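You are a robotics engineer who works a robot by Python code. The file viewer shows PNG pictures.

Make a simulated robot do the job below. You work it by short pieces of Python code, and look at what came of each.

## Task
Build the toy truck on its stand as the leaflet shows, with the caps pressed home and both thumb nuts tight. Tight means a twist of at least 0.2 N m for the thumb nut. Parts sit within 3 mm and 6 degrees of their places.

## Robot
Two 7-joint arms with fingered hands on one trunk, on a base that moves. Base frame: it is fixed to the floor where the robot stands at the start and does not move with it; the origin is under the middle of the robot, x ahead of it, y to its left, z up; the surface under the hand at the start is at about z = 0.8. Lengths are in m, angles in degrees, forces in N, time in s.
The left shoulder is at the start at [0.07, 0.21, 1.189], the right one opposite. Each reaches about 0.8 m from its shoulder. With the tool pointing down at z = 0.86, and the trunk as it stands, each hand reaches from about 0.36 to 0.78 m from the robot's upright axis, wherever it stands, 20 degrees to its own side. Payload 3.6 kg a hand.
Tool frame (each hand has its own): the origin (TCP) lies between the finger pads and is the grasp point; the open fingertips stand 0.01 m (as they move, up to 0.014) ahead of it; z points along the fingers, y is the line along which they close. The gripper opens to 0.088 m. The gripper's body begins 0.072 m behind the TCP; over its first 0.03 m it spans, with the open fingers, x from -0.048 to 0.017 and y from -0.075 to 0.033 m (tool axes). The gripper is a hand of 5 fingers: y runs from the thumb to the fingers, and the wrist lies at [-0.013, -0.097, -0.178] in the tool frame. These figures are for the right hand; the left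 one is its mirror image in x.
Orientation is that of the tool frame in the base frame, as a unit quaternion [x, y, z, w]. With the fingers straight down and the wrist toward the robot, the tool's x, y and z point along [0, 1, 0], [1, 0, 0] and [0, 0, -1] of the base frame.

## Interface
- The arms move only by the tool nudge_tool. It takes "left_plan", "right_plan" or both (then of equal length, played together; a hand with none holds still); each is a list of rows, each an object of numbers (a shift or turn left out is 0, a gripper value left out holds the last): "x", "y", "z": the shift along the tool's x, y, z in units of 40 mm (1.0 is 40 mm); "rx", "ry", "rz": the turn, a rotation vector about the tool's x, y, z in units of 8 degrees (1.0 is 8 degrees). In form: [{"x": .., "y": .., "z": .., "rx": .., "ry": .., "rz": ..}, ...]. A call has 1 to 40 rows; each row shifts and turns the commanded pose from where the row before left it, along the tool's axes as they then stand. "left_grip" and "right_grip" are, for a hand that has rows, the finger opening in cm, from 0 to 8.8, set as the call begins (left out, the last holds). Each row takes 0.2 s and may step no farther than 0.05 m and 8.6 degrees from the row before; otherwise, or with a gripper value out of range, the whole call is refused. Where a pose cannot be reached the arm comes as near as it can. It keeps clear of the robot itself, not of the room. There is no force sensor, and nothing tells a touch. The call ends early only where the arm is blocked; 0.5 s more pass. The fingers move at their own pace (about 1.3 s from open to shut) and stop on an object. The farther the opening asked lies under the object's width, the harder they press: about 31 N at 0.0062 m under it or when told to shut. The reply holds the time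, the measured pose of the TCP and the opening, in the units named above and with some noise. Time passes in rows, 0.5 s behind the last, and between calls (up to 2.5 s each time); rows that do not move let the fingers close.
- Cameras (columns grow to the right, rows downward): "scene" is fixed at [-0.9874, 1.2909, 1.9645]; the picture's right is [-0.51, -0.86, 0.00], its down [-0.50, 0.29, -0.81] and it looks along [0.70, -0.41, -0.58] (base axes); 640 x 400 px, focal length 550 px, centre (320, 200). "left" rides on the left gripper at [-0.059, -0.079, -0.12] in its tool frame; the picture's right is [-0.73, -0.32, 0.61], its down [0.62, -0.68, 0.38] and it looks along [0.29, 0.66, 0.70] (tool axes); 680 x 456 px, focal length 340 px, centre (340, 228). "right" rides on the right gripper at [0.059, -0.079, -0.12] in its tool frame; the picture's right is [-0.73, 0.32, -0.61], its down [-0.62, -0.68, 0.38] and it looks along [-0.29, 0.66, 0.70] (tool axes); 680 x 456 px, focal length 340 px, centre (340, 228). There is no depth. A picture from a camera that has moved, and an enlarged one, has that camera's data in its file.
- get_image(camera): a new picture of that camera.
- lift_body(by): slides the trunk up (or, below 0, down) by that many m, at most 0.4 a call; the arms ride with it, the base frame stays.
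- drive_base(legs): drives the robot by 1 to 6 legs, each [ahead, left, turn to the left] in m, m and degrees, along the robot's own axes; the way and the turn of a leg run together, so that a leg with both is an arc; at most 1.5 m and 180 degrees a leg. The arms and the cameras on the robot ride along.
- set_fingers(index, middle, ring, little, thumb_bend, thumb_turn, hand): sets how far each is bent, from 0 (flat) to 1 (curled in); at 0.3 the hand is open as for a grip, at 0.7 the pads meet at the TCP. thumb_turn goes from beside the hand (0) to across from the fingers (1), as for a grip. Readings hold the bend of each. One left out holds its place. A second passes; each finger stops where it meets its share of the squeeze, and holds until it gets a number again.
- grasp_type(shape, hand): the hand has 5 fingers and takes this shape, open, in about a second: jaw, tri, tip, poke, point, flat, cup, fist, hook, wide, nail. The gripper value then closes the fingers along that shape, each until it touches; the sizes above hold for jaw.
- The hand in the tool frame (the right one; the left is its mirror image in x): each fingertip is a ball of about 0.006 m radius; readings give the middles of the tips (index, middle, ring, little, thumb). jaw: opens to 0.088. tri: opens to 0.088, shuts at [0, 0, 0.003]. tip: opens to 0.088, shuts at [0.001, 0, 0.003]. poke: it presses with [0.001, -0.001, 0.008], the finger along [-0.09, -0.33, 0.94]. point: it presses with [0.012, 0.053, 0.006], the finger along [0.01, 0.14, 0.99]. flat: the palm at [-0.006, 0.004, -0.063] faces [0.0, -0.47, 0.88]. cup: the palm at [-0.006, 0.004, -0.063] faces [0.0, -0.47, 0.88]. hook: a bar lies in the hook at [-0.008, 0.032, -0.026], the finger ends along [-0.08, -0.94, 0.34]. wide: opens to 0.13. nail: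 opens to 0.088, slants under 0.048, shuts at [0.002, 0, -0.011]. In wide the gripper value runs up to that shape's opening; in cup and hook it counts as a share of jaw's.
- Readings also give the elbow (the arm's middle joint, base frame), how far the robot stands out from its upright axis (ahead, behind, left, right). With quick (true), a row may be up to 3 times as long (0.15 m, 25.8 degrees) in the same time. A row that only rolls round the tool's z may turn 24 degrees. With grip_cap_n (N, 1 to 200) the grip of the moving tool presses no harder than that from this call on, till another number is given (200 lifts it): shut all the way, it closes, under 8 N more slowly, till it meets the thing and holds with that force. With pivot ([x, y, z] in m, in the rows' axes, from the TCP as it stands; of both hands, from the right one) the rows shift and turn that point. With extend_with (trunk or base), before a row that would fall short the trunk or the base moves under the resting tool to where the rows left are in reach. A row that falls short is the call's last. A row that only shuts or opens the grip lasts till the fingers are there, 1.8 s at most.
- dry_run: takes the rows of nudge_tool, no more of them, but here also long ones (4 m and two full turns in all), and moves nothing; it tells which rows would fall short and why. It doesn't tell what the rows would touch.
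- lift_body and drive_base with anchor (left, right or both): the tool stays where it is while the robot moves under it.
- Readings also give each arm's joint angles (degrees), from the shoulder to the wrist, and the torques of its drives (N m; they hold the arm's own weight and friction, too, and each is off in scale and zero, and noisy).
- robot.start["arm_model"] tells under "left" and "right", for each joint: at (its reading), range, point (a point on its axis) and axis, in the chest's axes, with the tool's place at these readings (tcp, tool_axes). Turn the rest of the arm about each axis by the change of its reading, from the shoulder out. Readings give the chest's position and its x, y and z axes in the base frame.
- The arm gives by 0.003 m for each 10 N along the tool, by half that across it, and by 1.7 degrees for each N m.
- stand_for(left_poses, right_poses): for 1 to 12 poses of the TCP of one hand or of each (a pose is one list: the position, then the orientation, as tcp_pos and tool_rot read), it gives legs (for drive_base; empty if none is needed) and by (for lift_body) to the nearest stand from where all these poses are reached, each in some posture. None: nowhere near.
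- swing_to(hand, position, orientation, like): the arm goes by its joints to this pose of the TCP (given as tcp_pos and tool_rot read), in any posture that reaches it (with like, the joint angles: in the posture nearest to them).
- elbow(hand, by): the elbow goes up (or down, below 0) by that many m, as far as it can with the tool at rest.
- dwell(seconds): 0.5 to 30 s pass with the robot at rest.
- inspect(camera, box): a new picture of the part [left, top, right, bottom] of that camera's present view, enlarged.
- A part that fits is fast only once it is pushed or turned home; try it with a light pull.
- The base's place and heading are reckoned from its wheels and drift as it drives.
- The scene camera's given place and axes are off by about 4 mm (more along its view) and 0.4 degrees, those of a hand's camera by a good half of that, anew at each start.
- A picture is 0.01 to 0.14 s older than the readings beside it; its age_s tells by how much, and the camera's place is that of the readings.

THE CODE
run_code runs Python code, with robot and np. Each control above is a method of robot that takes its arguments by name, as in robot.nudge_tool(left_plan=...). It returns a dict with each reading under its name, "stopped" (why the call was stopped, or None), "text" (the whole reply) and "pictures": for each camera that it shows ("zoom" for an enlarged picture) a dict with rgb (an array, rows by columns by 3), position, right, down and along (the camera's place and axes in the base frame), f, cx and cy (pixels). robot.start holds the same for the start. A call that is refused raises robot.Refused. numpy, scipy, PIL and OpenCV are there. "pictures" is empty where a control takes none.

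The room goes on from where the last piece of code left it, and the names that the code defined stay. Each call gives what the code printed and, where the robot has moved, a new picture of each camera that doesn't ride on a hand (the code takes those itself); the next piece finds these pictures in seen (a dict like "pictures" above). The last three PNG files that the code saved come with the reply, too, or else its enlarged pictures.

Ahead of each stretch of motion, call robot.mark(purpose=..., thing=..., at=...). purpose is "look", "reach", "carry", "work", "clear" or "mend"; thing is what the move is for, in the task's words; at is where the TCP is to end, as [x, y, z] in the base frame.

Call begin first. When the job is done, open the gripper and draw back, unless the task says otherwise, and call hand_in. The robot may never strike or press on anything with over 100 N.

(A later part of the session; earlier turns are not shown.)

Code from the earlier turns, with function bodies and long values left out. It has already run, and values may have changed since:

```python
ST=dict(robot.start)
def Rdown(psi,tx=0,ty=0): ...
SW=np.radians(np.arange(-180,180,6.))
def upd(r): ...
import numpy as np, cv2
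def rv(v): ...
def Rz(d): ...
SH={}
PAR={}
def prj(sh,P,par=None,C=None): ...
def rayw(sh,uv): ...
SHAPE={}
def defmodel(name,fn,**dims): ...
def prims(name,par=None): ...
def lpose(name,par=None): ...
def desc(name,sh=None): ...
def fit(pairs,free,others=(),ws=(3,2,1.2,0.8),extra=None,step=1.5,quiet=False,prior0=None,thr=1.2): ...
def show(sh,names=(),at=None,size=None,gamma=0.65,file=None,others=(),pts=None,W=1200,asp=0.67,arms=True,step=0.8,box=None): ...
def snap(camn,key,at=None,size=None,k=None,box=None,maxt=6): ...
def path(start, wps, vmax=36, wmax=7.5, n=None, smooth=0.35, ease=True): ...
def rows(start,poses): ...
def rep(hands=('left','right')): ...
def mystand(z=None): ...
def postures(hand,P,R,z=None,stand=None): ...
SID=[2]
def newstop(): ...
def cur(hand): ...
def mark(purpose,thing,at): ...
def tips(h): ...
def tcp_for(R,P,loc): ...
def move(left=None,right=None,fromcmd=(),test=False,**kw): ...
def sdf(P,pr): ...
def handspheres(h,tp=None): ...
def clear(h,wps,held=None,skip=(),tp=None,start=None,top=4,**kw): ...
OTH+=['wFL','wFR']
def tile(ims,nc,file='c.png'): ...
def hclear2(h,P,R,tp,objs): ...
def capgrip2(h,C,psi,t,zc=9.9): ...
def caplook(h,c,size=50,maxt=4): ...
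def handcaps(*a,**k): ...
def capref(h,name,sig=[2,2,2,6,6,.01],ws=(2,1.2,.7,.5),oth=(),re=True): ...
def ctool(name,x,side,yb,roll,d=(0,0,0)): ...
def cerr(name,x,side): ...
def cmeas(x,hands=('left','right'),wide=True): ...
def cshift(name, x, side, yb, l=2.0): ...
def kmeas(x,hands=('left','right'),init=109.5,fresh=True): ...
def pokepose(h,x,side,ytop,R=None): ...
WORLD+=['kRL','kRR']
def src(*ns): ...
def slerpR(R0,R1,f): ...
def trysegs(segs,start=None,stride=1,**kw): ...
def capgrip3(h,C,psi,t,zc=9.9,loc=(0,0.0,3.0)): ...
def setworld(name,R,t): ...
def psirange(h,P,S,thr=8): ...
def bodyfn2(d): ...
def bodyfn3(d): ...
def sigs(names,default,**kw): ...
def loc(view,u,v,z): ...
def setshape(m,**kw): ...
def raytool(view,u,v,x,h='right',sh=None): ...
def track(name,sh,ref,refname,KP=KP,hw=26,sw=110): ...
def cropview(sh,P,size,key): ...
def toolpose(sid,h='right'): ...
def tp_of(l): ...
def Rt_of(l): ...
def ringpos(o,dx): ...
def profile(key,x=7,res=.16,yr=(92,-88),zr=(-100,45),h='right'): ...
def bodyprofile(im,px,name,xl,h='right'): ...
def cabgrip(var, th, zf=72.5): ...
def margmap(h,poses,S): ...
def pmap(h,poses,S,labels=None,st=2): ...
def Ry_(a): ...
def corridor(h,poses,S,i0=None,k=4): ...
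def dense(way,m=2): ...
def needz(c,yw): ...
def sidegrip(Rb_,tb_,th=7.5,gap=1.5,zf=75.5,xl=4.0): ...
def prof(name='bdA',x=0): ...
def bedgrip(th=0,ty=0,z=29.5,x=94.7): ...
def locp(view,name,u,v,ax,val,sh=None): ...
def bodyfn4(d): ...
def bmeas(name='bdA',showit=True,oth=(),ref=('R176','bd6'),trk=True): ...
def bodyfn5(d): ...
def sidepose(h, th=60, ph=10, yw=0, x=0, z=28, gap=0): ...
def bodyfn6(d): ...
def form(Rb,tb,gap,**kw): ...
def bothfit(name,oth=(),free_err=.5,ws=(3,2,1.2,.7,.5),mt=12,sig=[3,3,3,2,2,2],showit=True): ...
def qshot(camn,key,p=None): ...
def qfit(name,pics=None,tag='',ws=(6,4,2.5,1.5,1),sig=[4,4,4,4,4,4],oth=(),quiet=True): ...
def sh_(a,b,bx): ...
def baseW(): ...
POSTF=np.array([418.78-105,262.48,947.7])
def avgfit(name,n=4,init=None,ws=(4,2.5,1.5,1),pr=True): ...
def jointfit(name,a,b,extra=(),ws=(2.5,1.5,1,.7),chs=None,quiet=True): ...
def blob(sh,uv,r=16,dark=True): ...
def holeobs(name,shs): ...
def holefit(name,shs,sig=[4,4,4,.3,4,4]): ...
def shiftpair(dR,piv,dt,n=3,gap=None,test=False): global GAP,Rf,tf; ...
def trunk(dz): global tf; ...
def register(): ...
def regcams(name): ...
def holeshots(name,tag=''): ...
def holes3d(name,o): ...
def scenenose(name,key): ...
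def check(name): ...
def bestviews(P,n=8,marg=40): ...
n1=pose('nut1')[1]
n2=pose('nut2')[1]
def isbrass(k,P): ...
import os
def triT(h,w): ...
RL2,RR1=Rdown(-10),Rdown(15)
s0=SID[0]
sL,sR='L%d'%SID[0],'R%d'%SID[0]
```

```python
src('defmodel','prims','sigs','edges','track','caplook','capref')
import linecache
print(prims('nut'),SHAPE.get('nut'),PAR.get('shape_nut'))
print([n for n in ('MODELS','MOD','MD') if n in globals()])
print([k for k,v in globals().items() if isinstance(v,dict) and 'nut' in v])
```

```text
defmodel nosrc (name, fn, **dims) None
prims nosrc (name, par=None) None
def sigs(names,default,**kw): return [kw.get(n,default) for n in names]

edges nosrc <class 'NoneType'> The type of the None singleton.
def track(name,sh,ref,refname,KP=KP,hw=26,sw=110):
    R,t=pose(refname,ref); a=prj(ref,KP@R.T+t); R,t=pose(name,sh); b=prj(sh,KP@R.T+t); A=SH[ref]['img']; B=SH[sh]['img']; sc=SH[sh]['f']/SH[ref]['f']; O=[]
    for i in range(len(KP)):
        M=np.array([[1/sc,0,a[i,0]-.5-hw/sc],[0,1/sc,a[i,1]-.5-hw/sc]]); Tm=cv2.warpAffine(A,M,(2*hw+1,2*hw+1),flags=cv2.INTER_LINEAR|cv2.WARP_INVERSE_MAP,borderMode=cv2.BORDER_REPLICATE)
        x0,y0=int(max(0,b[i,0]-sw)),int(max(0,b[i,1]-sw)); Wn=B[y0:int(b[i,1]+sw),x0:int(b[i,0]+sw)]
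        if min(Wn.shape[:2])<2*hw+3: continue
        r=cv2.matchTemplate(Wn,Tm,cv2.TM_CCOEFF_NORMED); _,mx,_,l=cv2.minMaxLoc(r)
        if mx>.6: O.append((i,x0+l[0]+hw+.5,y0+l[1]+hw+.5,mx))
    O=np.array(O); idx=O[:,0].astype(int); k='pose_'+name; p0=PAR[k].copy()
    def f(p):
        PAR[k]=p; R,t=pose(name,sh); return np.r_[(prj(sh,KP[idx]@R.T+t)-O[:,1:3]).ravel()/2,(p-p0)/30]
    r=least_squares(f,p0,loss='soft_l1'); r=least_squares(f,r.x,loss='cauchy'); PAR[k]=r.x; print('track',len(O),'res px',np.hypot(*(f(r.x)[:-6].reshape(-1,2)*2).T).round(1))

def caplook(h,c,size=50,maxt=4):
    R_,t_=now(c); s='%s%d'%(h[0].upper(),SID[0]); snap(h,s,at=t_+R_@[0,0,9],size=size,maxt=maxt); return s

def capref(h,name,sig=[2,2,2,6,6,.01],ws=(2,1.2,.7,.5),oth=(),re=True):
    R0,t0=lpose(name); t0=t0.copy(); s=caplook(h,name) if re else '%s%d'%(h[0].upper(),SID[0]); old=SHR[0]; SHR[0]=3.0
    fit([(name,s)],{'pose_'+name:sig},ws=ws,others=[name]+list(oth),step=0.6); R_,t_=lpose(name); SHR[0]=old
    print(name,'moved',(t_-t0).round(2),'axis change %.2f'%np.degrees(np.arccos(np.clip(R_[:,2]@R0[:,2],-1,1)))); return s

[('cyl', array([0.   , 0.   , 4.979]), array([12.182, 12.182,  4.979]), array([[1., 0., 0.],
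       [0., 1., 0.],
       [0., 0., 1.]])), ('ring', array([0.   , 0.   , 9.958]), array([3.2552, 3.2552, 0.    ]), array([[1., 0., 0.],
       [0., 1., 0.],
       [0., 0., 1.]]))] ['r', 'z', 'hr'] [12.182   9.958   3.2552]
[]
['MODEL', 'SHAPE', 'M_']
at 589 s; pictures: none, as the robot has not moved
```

```python
from scipy.ndimage import map_coordinates, gaussian_filter
from scipy.optimize import least_squares
GS=dict(r0=11.7,r1=12.7,wt=.5,wb=1.1,hr=3.15,h=10.0)
def gearpts(g):
    P=[];Tn=[];K=[]
    for i in range(18):
        Rk=Rz(20*i); a=np.arcsin(g['wb']/g['r0']); b=np.radians(20)-a
        V=[np.array([g['r0']*np.cos(a),-g['wb'],0]),np.array([g['r1'],-g['wt'],0]),np.array([g['r1'],g['wt'],0]),np.array([g['r0']*np.cos(a),g['wb'],0]),np.array([g['r0']*np.cos(b),g['r0']*np.sin(b),0])]
        for j in range(4):
            for s in ((.5,) if j<3 else (.3,.7)):
                P.append(Rk@(V[j]+(V[j+1]-V[j])*s)); d=V[j+1]-V[j]; Tn.append(Rk@d/np.linalg.norm(d)); K.append(0)
    for a in np.radians(np.arange(0,360,10)):
        P.append(g['hr']*np.array([np.cos(a),np.sin(a),0])); Tn.append(np.array([np.sin(a),-np.cos(a),0])); K.append(1)
    return np.array(P),np.array(Tn),np.array(K)
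def topmask(sh,R,t):
    im=SH[sh]['img'].astype(np.float32); a=np.radians(np.arange(0,360,15)); Q=np.c_[7*np.cos(a),7*np.sin(a),0*a]; uv=prj(sh,Q@R.T+t)
    c=np.array([map_coordinates(im[...,i],[uv[:,1]-.5,uv[:,0]-.5],order=1,mode='nearest') for i in range(3)]).T
    ok=(c[:,0]>1.4*c[:,2])&(c[:,1]>1.25*c[:,2]); c=c[ok] if ok.sum()>3 else c; return np.median(c[c[:,1]>=np.median(c[:,1])*.9],0)
def gearfit(shs,R,t,sig=(2,2,2,5,5),shape=False,ws=(1.5,1,.6,.4,.3),phase=True,quiet=False,g=None):
    # R,t: frame of the nut's top face
    g=dict(g or GS); R0,t0=R.copy(),np.array(t,float); x=np.zeros(6+5*shape); keys=['r0','r1','wt','wb','hr']
    IM={s:gaussian_filter(SH[s]['img'].astype(np.float32),(1,1,0)) for s in shs}
    def un(x): 
        gg=dict(g); 
        if shape: gg.update({k:g[k]+x[6+i] for i,k in enumerate(keys)})
        return rv(np.radians(R0@[x[3],x[4],0]))@R0@Rz(x[5]),t0+x[:3],gg
    def meas_(x,w,smooth=False):
        R,t,gg=un(x); P,Tn,K=gearpts(gg); O=[]
        if smooth: 
            m=K==0; r=np.hypot(P[m,0],P[m,1]); u=P[m]/r[:,None]; P=P.copy(); P[m]=u*(gg['r0']*.6+gg['r1']*.4); Tn=Tn.copy(); Tn[m]=np.c_[-u[:,1],u[:,0],0*r]
        N=np.c_[Tn[:,1],-Tn[:,0],Tn[:,2]]
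        for s in shs:
            c0=topmask(s,R,t); d=np.linspace(-w,w,2*int(w/.04)+1); ss=np.r_[-w-.25,d]
            uv=prj(s,((P[:,None]+N[:,None]*ss[None,:,None]).reshape(-1,3))@R.T+t); C=np.stack([map_coordinates(IM[s][...,i],[uv[:,1]-.5,uv[:,0]-.5],order=1,mode='nearest') for i in range(3)],-1).reshape(len(P),len(ss),3)
            uv=uv.reshape(len(P),len(ss),2); cin=C[:,0]; ok=np.linalg.norm(cin/cin.sum(1,keepdims=True)-c0/c0.sum(),axis=1)<.035; ok&=np.abs(np.log(cin[:,1]/c0[1]+1e-6))<.45
            Gd=np.linalg.norm(np.gradient(C[:,1:],axis=1),axis=2)/.04; dev=np.linalg.norm(C[:,1:]-cin[:,None],axis=2)
            for i in np.where(ok)[0]:
                j=np.argmax(dev[i]>14)
                if dev[i,j]<=14 or j==0: continue
                j2=j+np.argmax(Gd[i,j:j+5]); 
                if j2>=len(d)-1: continue
                O.append((s,i,uv[i,j2+1]))
        return O,(P if smooth else None)
    def res(x,O,Ps=None):
        R,t,gg=un(x); P,Tn,K=gearpts(gg)
        if Ps is not None: P=Ps; Tn=np.c_[-P[:,1],P[:,0],0*P[:,0]]/np.hypot(P[:,0],P[:,1])[:,None]
        r=[]
        for s in shs:
            idx=np.array([o[1] for o in O if o[0]==s],int)
            if len(idx)==0: continue
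            q=np.array([o[2] for o in O if o[0]==s]); a=prj(s,P[idx]@R.T+t); b=prj(s,(P[idx]+Tn[idx]*.1)@R.T+t); tt=(b-a)/np.linalg.norm(b-a,axis=1)[:,None]
            sc=np.linalg.norm(rayw(s,a[0])[0]-t)/SH[s]['f']; r.append(((q-a)[:,0]*tt[:,1]-(q-a)[:,1]*tt[:,0])*sc)
        return np.concatenate(r)
    pri=lambda x: np.r_[x[:5]/np.array(sig),x[6:]/.5]
    def solve_(x,O,s_,Ps=None): return least_squares(lambda x: np.r_[res(x,O,Ps)/s_,pri(x)],x,loss='cauchy' if Ps is None else 'soft_l1').x
    if phase:
        for w in (2.5,2.,1.6):
            O,Ps=meas_(x,w,True); x=solve_(x,O,.6,Ps)
        best=None
        for ph in np.arange(-10,10,2.):
            x2=x.copy(); x2[5]=ph; O,_=meas_(x2,.6); sc=(np.abs(res(x2,O))<.25).sum() if O else 0
            if best is None or sc>best[0]: best=(sc,ph)
        x[5]=best[1]; ws=ws[2:]
    for w in ws:
        O,_=meas_(x,w); x=solve_(x,O,.08)
    R,t,gg=un(x); r=res(x,O)
    if not quiet: print('gear n=%d med %.3f'%(len(r),np.median(abs(r))),'top',t.round(2),'axis',np.degrees(R[:2,2]).round(2),'phase %.1f'%(np.degrees(np.arctan2(R[1,0],R[0,0]))),{k:round(v,2) for k,v in gg.items()} if shape else '')
    return R,t,gg
def gearshow(sh,R,t,W=600,size=44,g=None,gamma=.7,extra=()):
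    im=SH[sh]['img']; c=prj(sh,t[None])[0]; hw=size/2*SH[sh]['f']/np.linalg.norm(rayw(sh,c)[0]-t); k=W/(2*hw)
    M=np.array([[k,0,W/2-k*c[0]],[0,k,W/2-k*c[1]]]); o=cv2.warpAffine((255*(im/255.)**gamma).astype(np.uint8),M+[[0,0,(k-1)/2],[0,0,(k-1)/2]],(W,W),flags=cv2.INTER_CUBIC)
    P=gearpts(g or GS)[0]
    for Q,col in [(P@R.T+t,(0,255,0)),((P[:90:5]+P[2:90:5])/2@R.T*0+P[1:90:5]@R.T+t-R[:,2]*GS['h'],(255,0,255))]+[(np.array(e,float).reshape(-1,3),(0,255,255)) for e in extra]:
        for u in prj(sh,Q): cv2.circle(o,(int(round((u[0]-c[0])*k*4+W*2-2)),int(round((u[1]-c[1])*k*4+W*2-2))),5,col,-1,cv2.LINE_AA,2)
    return o
A2=gearfit([sL],np.eye(3),np.array([n2[0],n2[1],813.3]),sig=(2,2,.05,.1,.1),shape=True); A1=gearfit([sR],np.eye(3),np.array([n1[0],n1[1],813.3]),sig=(2,2,.05,.1,.1),shape=True)
tile([gearshow(sL,*A2[:2],g=A2[2]),gearshow(sR,*A1[:2],g=A1[2])],2)
```

```text
gear n=98 med 0.014 top [729.85 626.82 813.3 ] axis [-0.02 -0.  ] phase -3.0 {'r0': np.float64(11.95), 'r1': np.float64(12.9), 'wt': np.float64(0.53), 'wb': np.float64(1.52), 'hr': np.float64(3.39), 'h': 10.0}
gear n=126 med 0.010 top [768.64  19.53 813.3 ] axis [0.02 0.08] phase -4.9 {'r0': np.float64(11.98), 'r1': np.float64(12.92), 'wt': np.float64(0.52), 'wb': np.float64(1.27), 'hr': np.float64(3.37), 'h': 10.0}
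at 589 s; pictures: c.png
```

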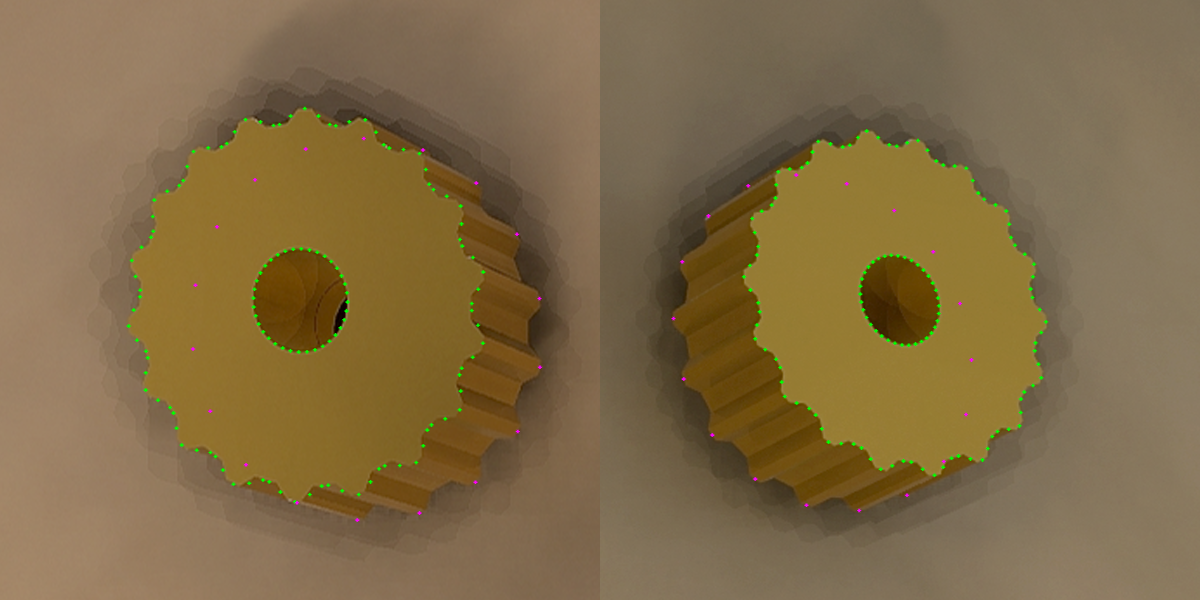

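```python
GS.update(r0=11.97,r1=12.91,wt=.53,wb=1.35,hr=3.38)
N2=A2[1].copy(); N1=A1[1].copy()
for uv in [(245,95),(340,215),(528,455)]:
    t0,d=rayw(sR+'_',np.array(uv,float)); print((t0+d*(800.3-t0[2])/d[2]).round(1))
defmodel('wall',lambda d:[('obox',np.array([864.,550,1000]),np.array([36.,950,1000]),np.eye(3))]) if False else None
GL=tcp_for(RL2,N2+[0,0,-4.5],[0,-.5,2.8]); GR=tcp_for(RR1,N1+[0,0,-4.5],[0,-.5,2.8]); print(GL,GR)
C,Rr=handspheres('right',triT('right',38)); print('max u',((C@RR1.T+GR)[:,0]+Rr).max())
wl=[(GL+[0,0,25],RL2),(GL,RL2,16)]; wr=[(GR+[-6,0,28],RR1),(GR,RR1,16)]
clear('left',wl,tp=triT('left',38),skip=['table']); clear('right',wr,tp=triT('right',38),skip=['table'])
move(left=wl,right=wr,test=True)
```

```text
[844.3 156.4 800.3]
[845.1  31.2 800.3]
[ 844.9 -258.8  800.3]
[730.3473 626.7352 811.6006] [769.1246  19.6613 811.6004]
max u 818.6513289441974
clear: hand-nut2 5.1 @14/15 [0.0, -25.0, 2.0]; hand-roll 9.3 @15/15 [13.0, -55.0, -122.0]; hand-leaf 72.5 @15/15 [-59.0, -83.0, -125.0]; hand-ant 82.0 @15/15 [13.0, -89.0, -168.0]
clear: hand-nut1 5.8 @12/15 [7.0, 24.0, 3.0]; hand-leaf 23.4 @15/15 [59.0, -83.0, -125.0]
n=5 every row is in reach
at 591 s; pictures: scene
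```

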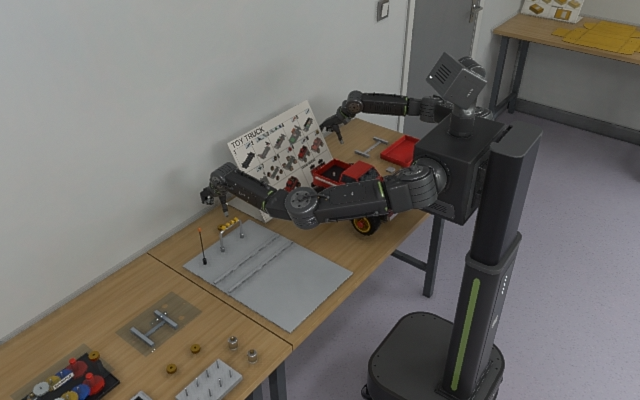

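```python
mark('reach','thumb nuts',GL)
move(left=wl,right=wr,lg=38,rg=38,n=8)
sL,sR='L%d'%SID[0],'R%d'%SID[0]
snap('left',sL,at=N2,size=50,maxt=2); snap('right',sR,at=N1,size=50,maxt=2)
A2=gearfit([sL],A2[0],N2,sig=(2,2,2,.3,.3)); A1=gearfit([sR],A1[0],N1,sig=(2,2,2,.3,.3))
for h,A in(('left',A2),('right',A1)):
    Rt,tt=cur(h); print(h,'nut top in tool',(Rt.T@(A[1]-tt)).round(2),'tips rel nut top',(tips(h)[[0,1,4]]-A[1]).round(1).tolist())
tile([gearshow(sL,*A2[:2],size=70),gearshow(sR,*A1[:2],size=70)],2)
```

```text
left rows 8 at [730.2 626.7 811.1] off [-0.2 -0.  -0.5] deg [ 0.17  0.21 -0.02] w 36.6 q [64.3, 33.2, -57.6, 37.5, 73.3, -47.3, -16.7]
right rows 8 at [768.4  20.  811.5] off [-0.7  0.3 -0.1] deg [ 0.07 -0.14  0.14] w 38.1 q [67.0, 26.2, -66.7, 40.9, 68.2, -45.2, -1.6]
stop 205 t 593.6 chest z 1.1406
gear n=112 med 0.032 top [729.64 626.19 813.08] axis [ 0.11 -0.1 ] phase -2.9 
gear n=116 med 0.032 top [767.1   19.9  813.81] axis [0.08 0.2 ] phase -5.0 
left tips tool [[-7.0, 24.8, 2.8], [7.1, 25.2, 2.7], [20.6, -6.4, -45.9], [-0.4, -25.3, 2.0]] bend [0.53, 0.53, 0.95, 0.96, 0.55, 1.0]
left nut top in tool [-0.59 -0.45 -2.03] tips rel nut top [[23.7, -10.7, -4.9], [26.6, 3.1, -4.8], [-24.5, 4.5, -3.9]]
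right tips tool [[7.3, 24.9, 2.6], [-7.3, 24.9, 3.6], [-21.1, -5.8, -46.9], [0.0, -25.8, 2.3]] bend [0.53, 0.53, 0.95, 0.96, 0.53, 1.0]
right nut top in tool [ 0.28 -1.32 -2.27] tips rel nut top [[23.5, 13.6, -4.8], [27.3, -0.5, -5.8], [-23.5, -6.7, -4.6]]
at 594 s; pictures: scene, c.png
```

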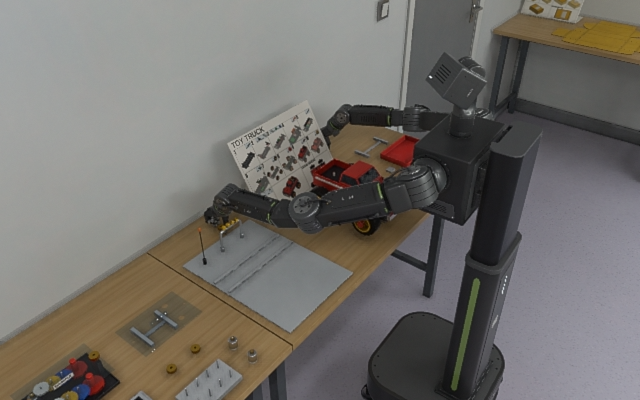

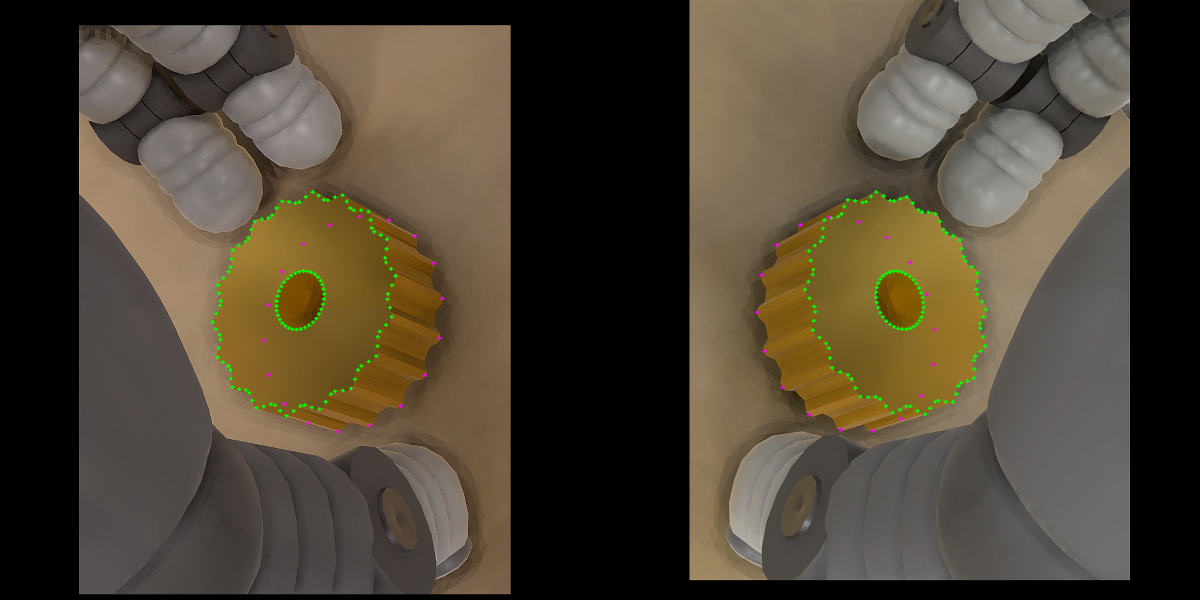

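```python
move(left=[],right=[],lg=0,rg=0,cap=12,n=0)
def nutin(h,R=None,t=None,sig=(2,2,2,4,4),size=46,showit=False):
    s='%s%d'%(h[0].upper(),SID[0]); Rt,tt=cur(h)
    if R is None: R,t=Rt@NUT[h][0],Rt@NUT[h][1]+tt
    snap(h,s,at=t,size=size,maxt=2); R,t,_=gearfit([s],R,t,sig=sig); NUT[h]=(Rt.T@R,Rt.T@(t-tt))
    print(h,'nut top in tool',NUT[h][1].round(2),'axis in tool',np.degrees(NUT[h][0][:2,2]).round(2),'tips in nut',((np.array(ST[h+'_fingertips'])[[0,1,4]]*1000-NUT[h][1])@(NUT[h][0]@Rz(0))[:,2]).round(1),'w',ST[h+'_grip_width']); return s,R,t
NUT={}
a=nutin('left',*A2[:2]); b=nutin('right',*A1[:2]); tips('left'); tips('right')
tile([gearshow(*a,size=60),gearshow(*b,size=60)],2)
```

```text
left rows 1 at [730.3 626.9 811. ] off [ 0.1  0.2 -0. ] deg [0.01 0.   0.03] w 18.6 q [64.3, 33.2, -57.6, 37.4, 73.3, -47.3, -16.7]
right rows 1 at [768.7  19.8 811.7] off [ 0.2 -0.2  0.1] deg [-0.02 -0.03 -0.03] w 19.5 q [67.1, 26.2, -66.7, 40.8, 68.2, -45.2, -1.6]
stop 206 t 595.4 chest z 1.1406
gear n=106 med 0.030 top [730.99 625.79 813.16] axis [ 0.36 -0.94] phase -4.0 
left nut top in tool [-0.96  0.87 -2.16] axis in tool [-0.72  0.27] tips in nut [-5.4 -5.8 -4.1] w 0.0186
gear n=44 med 0.058 top [775.52  18.38 806.22] axis [3.5 7.4] phase 6.5 
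right nut top in tool [-3.14  6.22  5.47] axis in tool [6.23 5.47] tips in nut [4.4 2.5 2. ] w 0.0195
left tips tool [[-8.2, 14.9, 3.4], [6.9, 13.8, 3.6], [20.1, -6.3, -50.7], [0.2, -16.8, 1.8]] bend [0.61, 0.62, 0.99, 1.0, 0.61, 1.0]
right tips tool [[7.2, 14.4, 2.9], [-7.9, 13.3, 3.1], [-20.2, -6.6, -50.1], [1.1, -17.0, 1.7]] bend [0.62, 0.63, 0.98, 0.99, 0.6, 1.0]
at 595 s; pictures: scene, c.png
```

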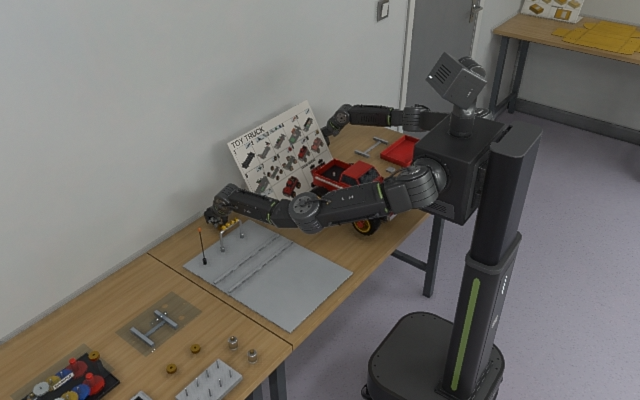

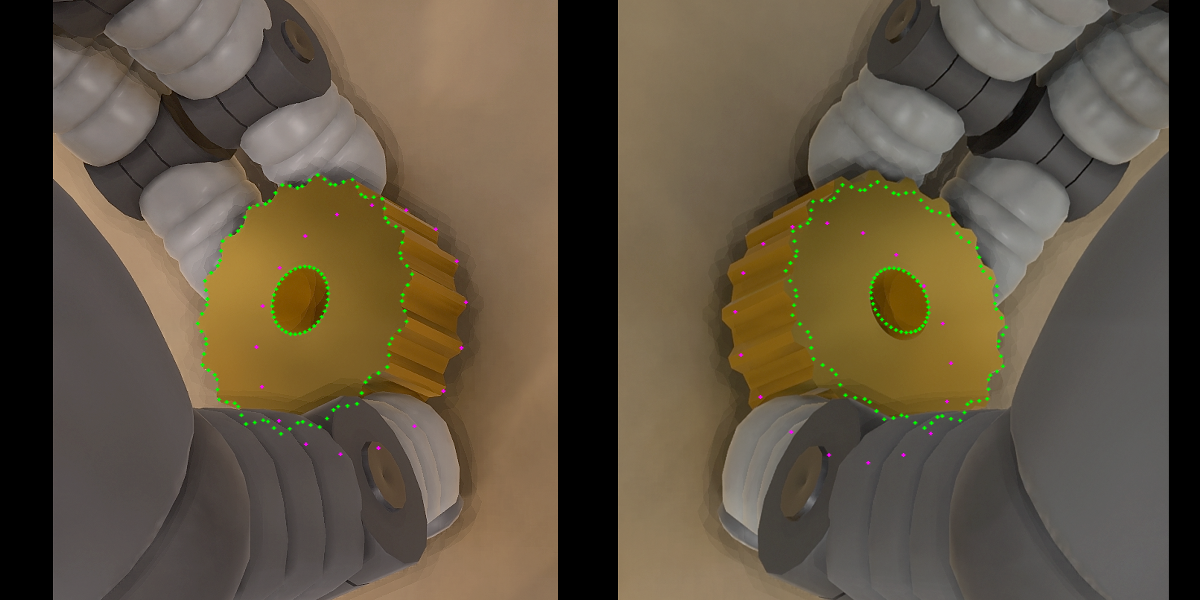

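```python
def gearfit2(shs,R,t,sig=(2,2,2,4,4),quiet=False):
    s=shs[0]; im=gaussian_filter(SH[s]['img'].astype(np.float32),(1.5,1.5,0)); Gm=np.sqrt((np.gradient(im,axis=0)**2+np.gradient(im,axis=1)**2).sum(2)); Gm=np.minimum(Gm,6)
    br=((im[...,0]>1.5*im[...,2])&(im[...,1]>1.2*im[...,2])); Gm=Gm*cv2.dilate(br.astype(np.uint8),np.ones((5,5)))
    Gs=gaussian_filter(Gm,1.5); P,Tn,K=gearpts(GS); t0,d=rayw(s,prj(s,t[None])[0]); e1=np.cross(d,[0,0,1.]); e1/=np.linalg.norm(e1); e2=np.cross(e1,[0,0,1.])
    best=[]
    uv0=prj(s,t[None])[0]; J=np.array([prj(s,(t+e)[None])[0]-uv0 for e in(e1,e2)]); g=np.arange(-3.5,3.51,.2); DD=np.array([(a,b) for a in g for b in g]); S_=DD@J
    for ph in np.arange(-10,10,2.):
        uv=prj(s,P@(R@Rz(ph)).T+t); Q=uv[None]+S_[:,None]; v=map_coordinates(Gs,[Q[...,1]-.5,Q[...,0]-.5],order=1); sc=v[:,K==0].mean(1)+.8*v[:,K==1].mean(1); i=sc.argmax(); best.append((sc[i],ph,DD[i]))
    sc,ph,dd=max(best,key=lambda b:b[0]); R=R@Rz(ph); t=t+dd[0]*e1+dd[1]*e2
    R,t,_=gearfit(shs,R,t,sig=tuple(np.array(sig)*.3),ws=(.8,.6),phase=False,quiet=True)
    return gearfit(shs,R,t,sig=sig,ws=(.6,.5,.4,.3),phase=False,quiet=quiet)
def nutin(h,R=None,t=None,sig=(2,2,2,4,4),size=46,re=True,store=True):
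    s='%s%d'%(h[0].upper(),SID[0]); Rt,tt=cur(h)
    if R is None: R,t=Rt@NUT[h][0],Rt@NUT[h][1]+tt
    if re: snap(h,s,at=t,size=size,maxt=2)
    R,t,_=gearfit2([s],R,t,sig=sig); N=(Rt.T@R,Rt.T@(t-tt))
    if store: NUT[h]=N
    print(h,'nut top in tool',N[1].round(2),'axis in tool',np.degrees(N[0][:2,2]).round(2),'tips below top',(-(np.array(ST[h+'_fingertips'])[[0,1,4]]*1000-N[1])@N[0][:,2]).round(1),'w',ST[h+'_grip_width']); return s,R,t
a=nutin('left',*A2[:2],re=False); b=nutin('right',*A1[:2],re=False)
tile([gearshow(*a,size=50,W=500),gearshow(*b,size=50,W=500)],2)
```

```text
gear n=106 med 0.032 top [730.99 625.79 813.17] axis [ 0.37 -0.96] phase -4.0 
left nut top in tool [-0.96  0.87 -2.17] axis in tool [-0.74  0.29] tips below top [5.4 5.8 4.1] w 0.0186
gear n=92 med 0.027 top [769.17  20.55 813.75] axis [ 0.7  -0.47] phase -6.7 
right nut top in tool [ 0.61  0.69 -2.08] axis in tool [-0.63  0.72] tips below top [4.9 4.9 4. ] w 0.0195
at 595 s; pictures: c.png
```

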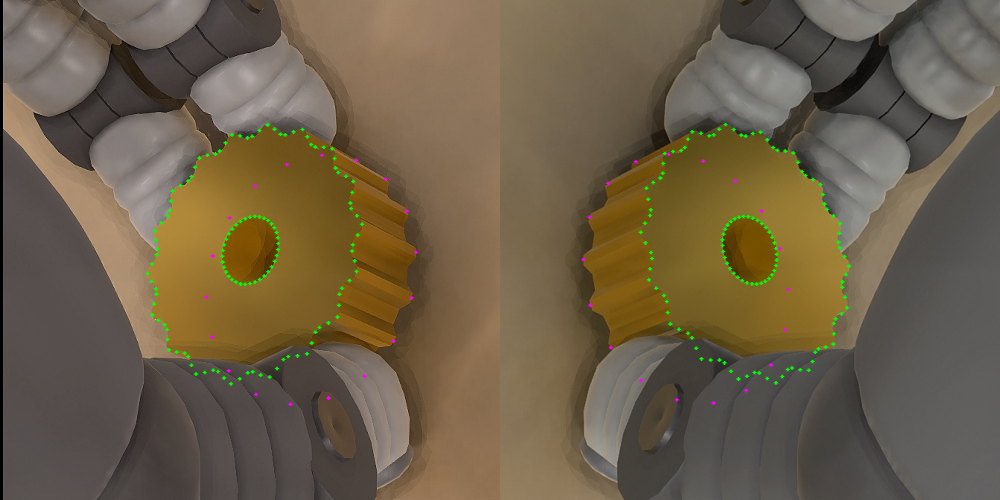

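```python
for o_ in ('nut1','nut2'):
    if o_ in WORLD: WORLD.remove(o_)
Ro,to=lpose('bo'); prb=prims('bobs')
def bodyclear(h,P,R,w):
    C,Rr=handspheres(h,triT(h,w)); m=C[:,2]<-4; d=sdf((C[m]@R.T+P-to)@Ro,prb)-Rr[m]; return d.min()
PSs=np.arange(-240,241,30); print('psi',PSs)
for h in('left','right'):
    for nm,P in(('front',np.array([313.8,262.5,947.5])),('rear',np.array([523.8,262.5,923.5]))):
        print(h,nm,'clr',[int(bodyclear(h,P,Rdown(p),36)) for p in PSs])
st=mystand()
for h in('left','right'):
    for nm,P in(('front',np.array([313.8,262.5,953])),('rear',np.array([523.8,262.5,928]))):
        for ub in (st[0],.10,.16,.22):
            print(h,nm,'u %.2f'%ub,[psirange(h,P,(ub,st[1],z,st[3])) for z in (1.2,1.25,1.3,1.35,1.4)])
```

```text
psi [-240 -210 -180 -150 -120  -90  -60  -30    0   30   60   90  120  150  180  210  240]
left front clr [8, 8, 8, 8, 8, 8, 8, 8, 8, 8, 8, 8, 8, 8, 8, 8, 8]
left rear clr [10, 8, 4, 8, 10, 10, 7, 0, 0, 0, 9, 10, 10, 8, 4, 8, 10]
right front clr [8, 8, 8, 8, 8, 8, 8, 8, 8, 8, 8, 8, 8, 8, 8, 8, 8]
right rear clr [10, 8, 4, 8, 10, 10, 9, 0, 0, 0, 7, 10, 10, 8, 4, 8, 10]
left front u 0.05 [(105, 135), (135, 120), (135, 135), (240, 135), (255, 135)]
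left front u 0.10 [(105, 120), (105, 120), (105, 135), (150, 135), (255, 135)]
left front u 0.16 [(45, 135), (60, 135), (90, 135), (105, 135), (255, 135)]
left front u 0.22 [(15, 135), (30, 135), (60, 135), (90, 135), (255, 135)]
left rear u 0.05 [(195, -135), (180, -135), (180, -135), (180, -135), (180, -135)]
left rear u 0.10 [(210, -150), (210, -165), (210, -165), (180, -165), (180, -165)]
left rear u 0.16 [(225, 165), (210, 165), (180, 165), (195, 165), (210, 165)]
left rear u 0.22 [(135, 135), (150, 135), (195, 135), (240, 135), (225, 150)]
right front u 0.05 [(105, 120), (135, 105), (135, 90), (240, 0), (240, -15)]
right front u 0.10 [(90, 150), (90, 135), (105, 120), (150, 75), (240, -15)]
right front u 0.16 [(60, 165), (60, 165), (90, 135), (120, 105), (255, -30)]
right front u 0.22 [(30, -165), (30, -180), (60, 165), (90, 135), (240, -15)]
right rear u 0.05 [(210, -60), (195, -45), (180, -30), (195, -45), (165, -30)]
right rear u 0.10 [(225, -60), (210, -45), (180, -15), (180, -15), (180, -15)]
right rear u 0.16 [(225, -30), (210, -15), (180, 15), (195, 0), (210, -15)]
right rear u 0.22 [(135, 90), (165, 75), (180, 45), (225, 0), (225, -15)]
at 595 s; pictures: none, as the robot has not moved
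```

```python
mark('carry','thumb nuts',[313.8,262.5,958])
upd(robot.lift_body(by=0.25)); newstop(); rep()
a=nutin('left'); b=nutin('right')
tile([gearshow(*a,size=50,W=500),gearshow(*b,size=50,W=500)],2)
RF0=Rdown(20); PF=np.array([313.8,262.5,958+30.])
for p in (30,15,0): print(p,postures('left',PF-[0,0,30],Rdown(p)))
print(-225,postures('left',PF-[0,0,35],Rdown(-225)))
```

```text
left [ 730.2  625.8 1059.6] psi -10.0 z [-0.0031  0.0026 -1.    ] w 18.7 q [64.1, 33.4, -58.0, 37.8, 73.5, -47.1, -16.4]
right [ 769.7   19.8 1059.7] psi 15.0 z [ 0.0005  0.0016 -1.    ] w 19.3 q [67.1, 26.3, -67.5, 41.0, 68.7, -44.8, -1.4]
t 598.9 chest z 1.393
gear n=95 med 0.027 top [ 731.15  625.28 1061.84] axis [ 0.76 -1.48] phase -4.9 
left nut top in tool [-0.38  1.   -2.23] axis in tool [-1.21  0.8 ] tips below top [4.4 5.1 4.3] w 0.0187
gear n=89 med 0.024 top [ 770.28   20.41 1061.31] axis [ 0.37 -0.4 ] phase -5.9 
right nut top in tool [ 0.42  0.69 -1.57] axis in tool [-0.4  0.3] tips below top [4.4 4.6 3.5] w 0.0193
30 m6 q[-34, -13, -41, 116, -61, -74, 59] el[-28, 368, 1136]
      m6 q[-34, -13, -41, 116, 119, 74, -121] el[-28, 368, 1136]
15 m12 q[-36, -10, -39, 120, -53, -66, 43] el[-39, 384, 1137]
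      m12 q[-36, -10, -39, 120, 127, 66, -137] el[-39, 384, 1137]
0 m16 q[-34, -4, -38, 123, -40, -64, 29] el[-33, 418, 1126]
      m16 q[-34, -4, -38, 123, 140, 64, -151] el[-33, 418, 1126]
-225 m9 q[84, -13, -137, 90, 117, -68, -139] el[408, 368, 1343]
      m9 q[84, -13, -137, 90, -63, 68, 41] el[408, 368, 1343]
at 599 s; pictures: scene, c.png
```

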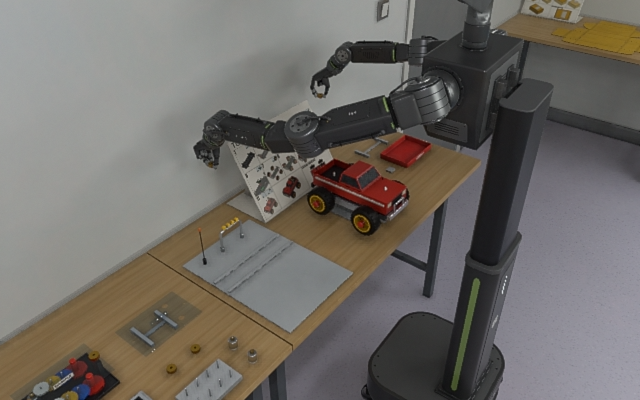

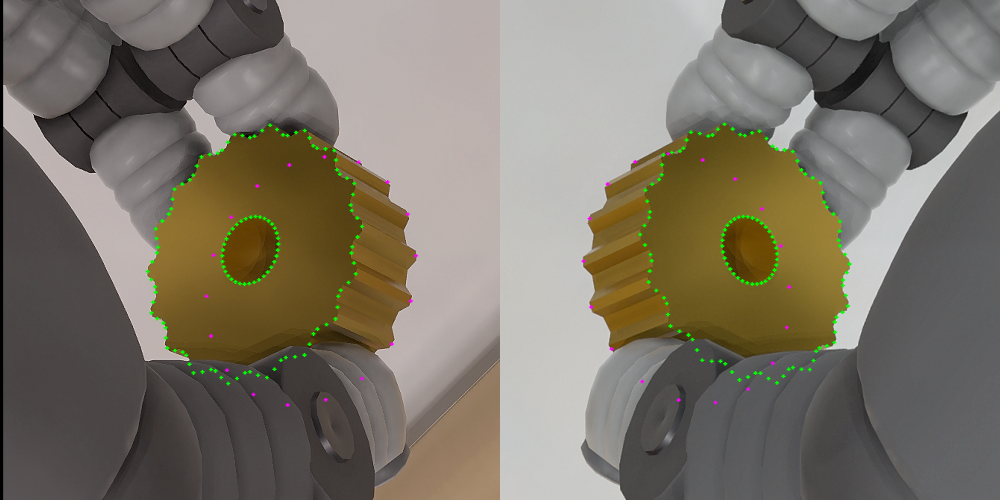

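```python
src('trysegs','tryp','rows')
def rollrows(deg,step=24,dz=0.):
    n=int(np.ceil(abs(deg)/step-1e-9)); return [{'rz':deg/n/8,'z':dz/n/40} for i in range(n)]
for p0 in (20,10,0,-15):
    S=cur('left'); w=[(np.array([420,330,1045.]),Rdown((p0-10)/2)),(np.array([313.8,262.5,1000.]),Rdown(p0)),(np.array([313.8,262.5,958.]),Rdown(p0))]
    rr=rows(S,path(S,w,vmax=60)); k=len(rr); rr+=rollrows(264)
    txt=robot.dry_run(left_plan=rr)['text']; print(p0,k,[l for l in txt.split('\n') if 'fingertips at' not in l])
```

```text
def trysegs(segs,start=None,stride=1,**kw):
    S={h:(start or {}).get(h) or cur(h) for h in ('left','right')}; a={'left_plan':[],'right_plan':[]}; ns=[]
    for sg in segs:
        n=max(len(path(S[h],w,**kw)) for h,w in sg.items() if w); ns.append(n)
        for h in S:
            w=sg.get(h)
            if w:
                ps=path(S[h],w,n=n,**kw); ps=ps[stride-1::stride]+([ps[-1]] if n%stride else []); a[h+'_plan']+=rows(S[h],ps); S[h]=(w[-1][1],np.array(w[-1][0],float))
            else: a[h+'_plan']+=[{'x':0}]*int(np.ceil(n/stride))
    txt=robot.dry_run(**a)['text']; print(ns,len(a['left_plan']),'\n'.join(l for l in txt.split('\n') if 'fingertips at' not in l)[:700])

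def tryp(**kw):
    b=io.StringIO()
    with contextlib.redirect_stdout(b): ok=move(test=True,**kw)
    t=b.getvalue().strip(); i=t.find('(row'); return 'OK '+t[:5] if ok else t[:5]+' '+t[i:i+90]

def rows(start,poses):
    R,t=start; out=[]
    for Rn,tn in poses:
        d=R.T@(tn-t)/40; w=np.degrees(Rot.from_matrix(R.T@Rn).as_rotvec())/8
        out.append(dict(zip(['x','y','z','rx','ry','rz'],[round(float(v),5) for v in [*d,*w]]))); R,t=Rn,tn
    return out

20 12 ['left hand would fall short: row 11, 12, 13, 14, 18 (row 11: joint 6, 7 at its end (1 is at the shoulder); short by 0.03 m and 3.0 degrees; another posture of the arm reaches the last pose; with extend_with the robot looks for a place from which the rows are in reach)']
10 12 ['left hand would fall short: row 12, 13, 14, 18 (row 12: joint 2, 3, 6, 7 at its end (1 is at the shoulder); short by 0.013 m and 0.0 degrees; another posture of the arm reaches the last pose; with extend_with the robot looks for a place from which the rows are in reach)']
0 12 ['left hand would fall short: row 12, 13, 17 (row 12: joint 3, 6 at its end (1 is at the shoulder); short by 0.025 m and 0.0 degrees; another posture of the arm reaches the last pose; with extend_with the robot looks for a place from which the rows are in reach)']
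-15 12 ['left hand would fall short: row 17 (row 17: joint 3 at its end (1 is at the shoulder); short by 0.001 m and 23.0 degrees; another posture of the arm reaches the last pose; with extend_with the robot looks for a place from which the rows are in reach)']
at 599 s; pictures: scene
```

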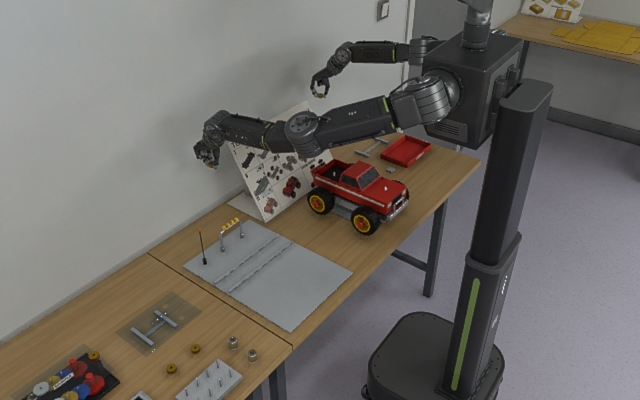

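```python
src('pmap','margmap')
print(len(SW),SW[:3])
def mapshow(h,P,S,psis):
    M=margmap(h,[(np.array(P,float),Rdown(p)) for p in psis],S)
    for p,m in zip(psis,M):
        if m is None: print('%5d'%p,'-'); continue
        print('%5d'%p,''.join(' ' if v<0 else str(min(9,int(v//5))) for v in m[1]))
mapshow('left',[313.8,262.5,953],mystand(),range(45,-256,-15))
```

```text
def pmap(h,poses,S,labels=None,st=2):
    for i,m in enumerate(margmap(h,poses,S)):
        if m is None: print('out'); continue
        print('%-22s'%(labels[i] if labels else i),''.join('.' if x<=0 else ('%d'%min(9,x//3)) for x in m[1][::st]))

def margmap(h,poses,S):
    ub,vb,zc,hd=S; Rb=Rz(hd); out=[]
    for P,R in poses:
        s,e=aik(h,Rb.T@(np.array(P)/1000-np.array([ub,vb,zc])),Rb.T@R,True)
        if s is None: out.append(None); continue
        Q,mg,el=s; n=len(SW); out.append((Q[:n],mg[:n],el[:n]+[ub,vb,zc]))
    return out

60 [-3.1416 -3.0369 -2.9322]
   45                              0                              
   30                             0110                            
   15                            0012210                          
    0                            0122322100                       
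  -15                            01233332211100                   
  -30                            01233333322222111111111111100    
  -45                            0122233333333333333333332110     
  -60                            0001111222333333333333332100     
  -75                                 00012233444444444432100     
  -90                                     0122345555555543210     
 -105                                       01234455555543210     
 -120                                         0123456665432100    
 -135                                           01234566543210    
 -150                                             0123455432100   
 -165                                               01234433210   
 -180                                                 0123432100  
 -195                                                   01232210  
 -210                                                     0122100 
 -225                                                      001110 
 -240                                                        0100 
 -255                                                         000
at 599 s; pictures: none, as the robot has not moved
```

```python
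for p0 in (-25,-35,-45,-60):
  for st_ in (24,15):
    S=cur('left'); w=[(np.array([420,330,1045.]),Rdown(p0-10)),(np.array([313.8,262.5,1000.]),Rdown(p0)),(np.array([313.8,262.5,958.]),Rdown(p0))]
    rr=rows(S,path(S,w,vmax=60)); k=len(rr); rr+=rollrows(240+p0,st_)
    txt=robot.dry_run(left_plan=rr)['text']; print(p0,st_,k,len(rr),[l[:150] for l in txt.split('\n') if 'fingertips at' not in l])
```

```text
-25 24 12 21 ['every row is in reach']
-25 15 12 27 ['left hand would fall short: row 19 (row 19: joint 3 at its end (1 is at the shoulder); short by 0.001 m and 13.0 degrees; another posture of the arm r']
-35 24 12 21 ['every row is in reach']
-35 15 12 26 ['every row is in reach']
-45 24 12 21 ['every row is in reach']
-45 15 12 25 ['every row is in reach']
-60 24 13 21 ['every row is in reach']
-60 15 13 25 ['every row is in reach']
at 599 s; pictures: scene
```

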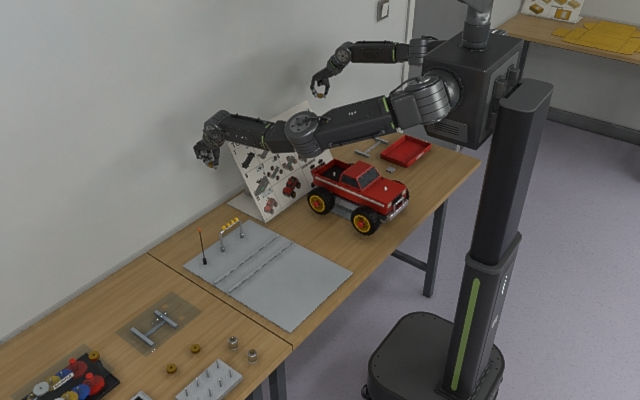

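```python
def nutpose(h,axisP,zbot,psi):
    # tool pose that puts the middle of the collar's underside at (axisP, zbot)
    R=Rdown(psi); Rn_,tn_=NUT[h]; b=tn_-Rn_[:,2]*13; return np.array([axisP[0],axisP[1],zbot])-R@b,R
P_,R_=nutpose('left',POSTF,POSTF[2]+17,-40)
w=[(np.array([440,340,1045.]),Rdown(-35)),(P_+[10,5,35],R_),(P_,R_,20)]
clear('left',w,skip=['table'])
mark('carry','front thumb nut',nutpose('left',POSTF,POSTF[2]-1,-40)[0])
move(left=w)
a=nutin('left'); sL=a[0]; snap('left',sL+'w',maxt=9)
tile([gearshow(*a,size=60,W=560,extra=[POSTF]),show(sL+'w',['bdA'],W=835,file=False,step=4)],2)
```

```text
clear: hand-ch 21.9 @57/57 [8.0, 14.0, 3.0]; hand-bo 28.8 @57/57 [8.0, 14.0, 3.0]; hand-fbA 62.0 @57/57 [0.0, -17.0, 2.0]; hand-leaf 71.4 @7/57 [-8.0, 36.0, -25.0]
left rows 19 at [313.6 262.2 976.4] off [ 0.3 -0.9  0.9] deg [ 0.12  0.16 -0.07] w 18.7 q [24.4, 36.4, -83.9, 130.6, 0.9, -70.3, 49.0]
stop 208 t 604.0 chest z 1.3898
gear n=84 med 0.004 top [314.55 261.12 978.15] axis [ 0.22 -1.68] phase -35.5 
left nut top in tool [-0.15  1.42 -1.79] axis in tool [-1.15  1.06] tips below top [3.9 4.6 4.1] w 0.0187
at 604 s; pictures: scene, c.png
```

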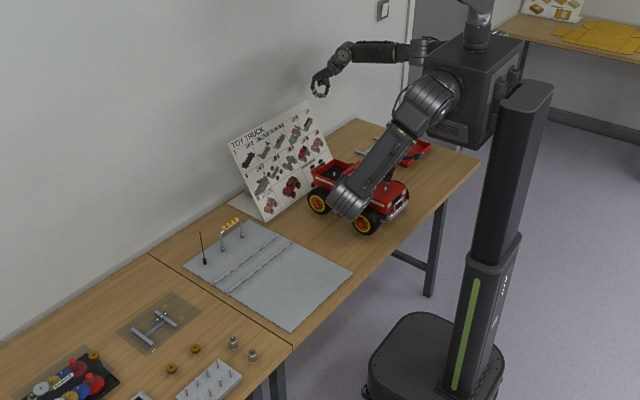

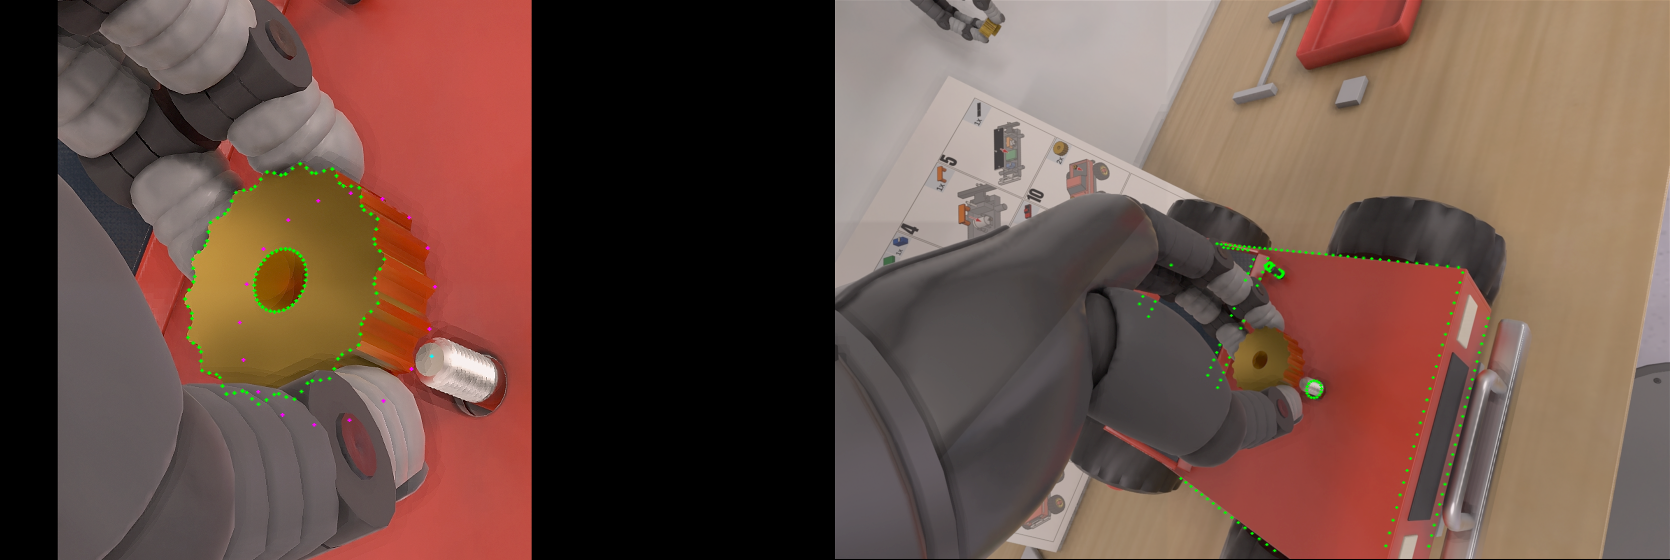

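```python
def posttip(sh,P0,W=600,size=24):
    # circle of the flat tip, and the rod's outline
    im=gaussian_filter(SH[sh]['img'].astype(np.float32),(1,1,0)); Gm=np.sqrt((np.gradient(im,axis=0)**2+np.gradient(im,axis=1)**2).sum(2)); Gm=gaussian_filter(np.minimum(Gm,12),1.)
    t0,d=rayw(sh,prj(sh,P0[None])[0]); e=d*[1,1,0]; e/=np.linalg.norm(e); f=np.cross([0,0,1.],e)
    a=np.radians(np.arange(0,360,12)); C=2.0*np.c_[np.cos(a),np.sin(a),0*a]
    L=np.array([s*2.95*f+[0,0,-z] for s in(-1,1) for z in np.arange(1.5,7,.5)]); best=(0,None)
    for x in np.arange(-2,2.01,.05):
        for y in np.arange(-2,2.01,.05):
            c=P0+x*e+y*f; uv=prj(sh,np.vstack([C,L])+c); v=map_coordinates(Gm,[uv[:,1]-.5,uv[:,0]-.5],order=1); sc=v[:len(C)].mean()+.7*v[len(C):].mean()
            if sc>best[0]: best=(sc,c)
    return best[1],np.vstack([C,L])+best[1]
k='err_%d_left'%SID[0]
fit([('fbA',sL+'w'),('ch',sL+'w'),('wFR',sL+'w'),('wFL',sL+'w'),('bdA',sL+'w')],{k:[.1,.1,.1,1,1,1],'pose_bdA':[.5,.5,.4,1,.3,.3]},ws=(2.5,1.5,1,.7),others=['bdA','ch']+OTH); print(PAR[k].round(2),desc('bdA'))
snap('left',sL+'p',at=POSTF,size=30,k=6,maxt=1); c,Q=posttip(sL+'p',POSTF); print('post tip',(c-POSTF).round(2))
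Rt,tt=cur('left'); Rn_,tn_=Rt@NUT['left'][0],Rt@NUT['left'][1]+tt; print('collar bottom - post',(tn_-13*Rn_[:,2]-c).round(2))
tile([gearshow(sL+'p',Rn_,POSTF-[0,0,4],size=26,W=560,extra=[Q],g={**GS,'r0':40,'r1':41,'hr':39}),show(sL+'w',['bdA','fbA'],W=835,file=False,step=4,others=OTH)],2)
```

```text
fbA/L208w n=203/291 med=0.08 in0.3=72%
  ch/L208w n=28/28 med=0.11 in0.3=85%
  wFR/L208w n=193/258 med=0.27 in0.3=54%
  wFL/L208w n=36/37 med=0.13 in0.3=77%
  bdA/L208w n=352/390 med=0.09 in0.3=76%
[-0.05  0.   -0.01 -1.1  -0.33  2.41] bdA: [417.07 263.14 893.53]  rx -0.11 ry 0.39 yaw 0.02
post tip [0.55 0.03 0.  ]
collar bottom - post [-0.93 -1.35 19.87]
at 604 s; pictures: c.png
```

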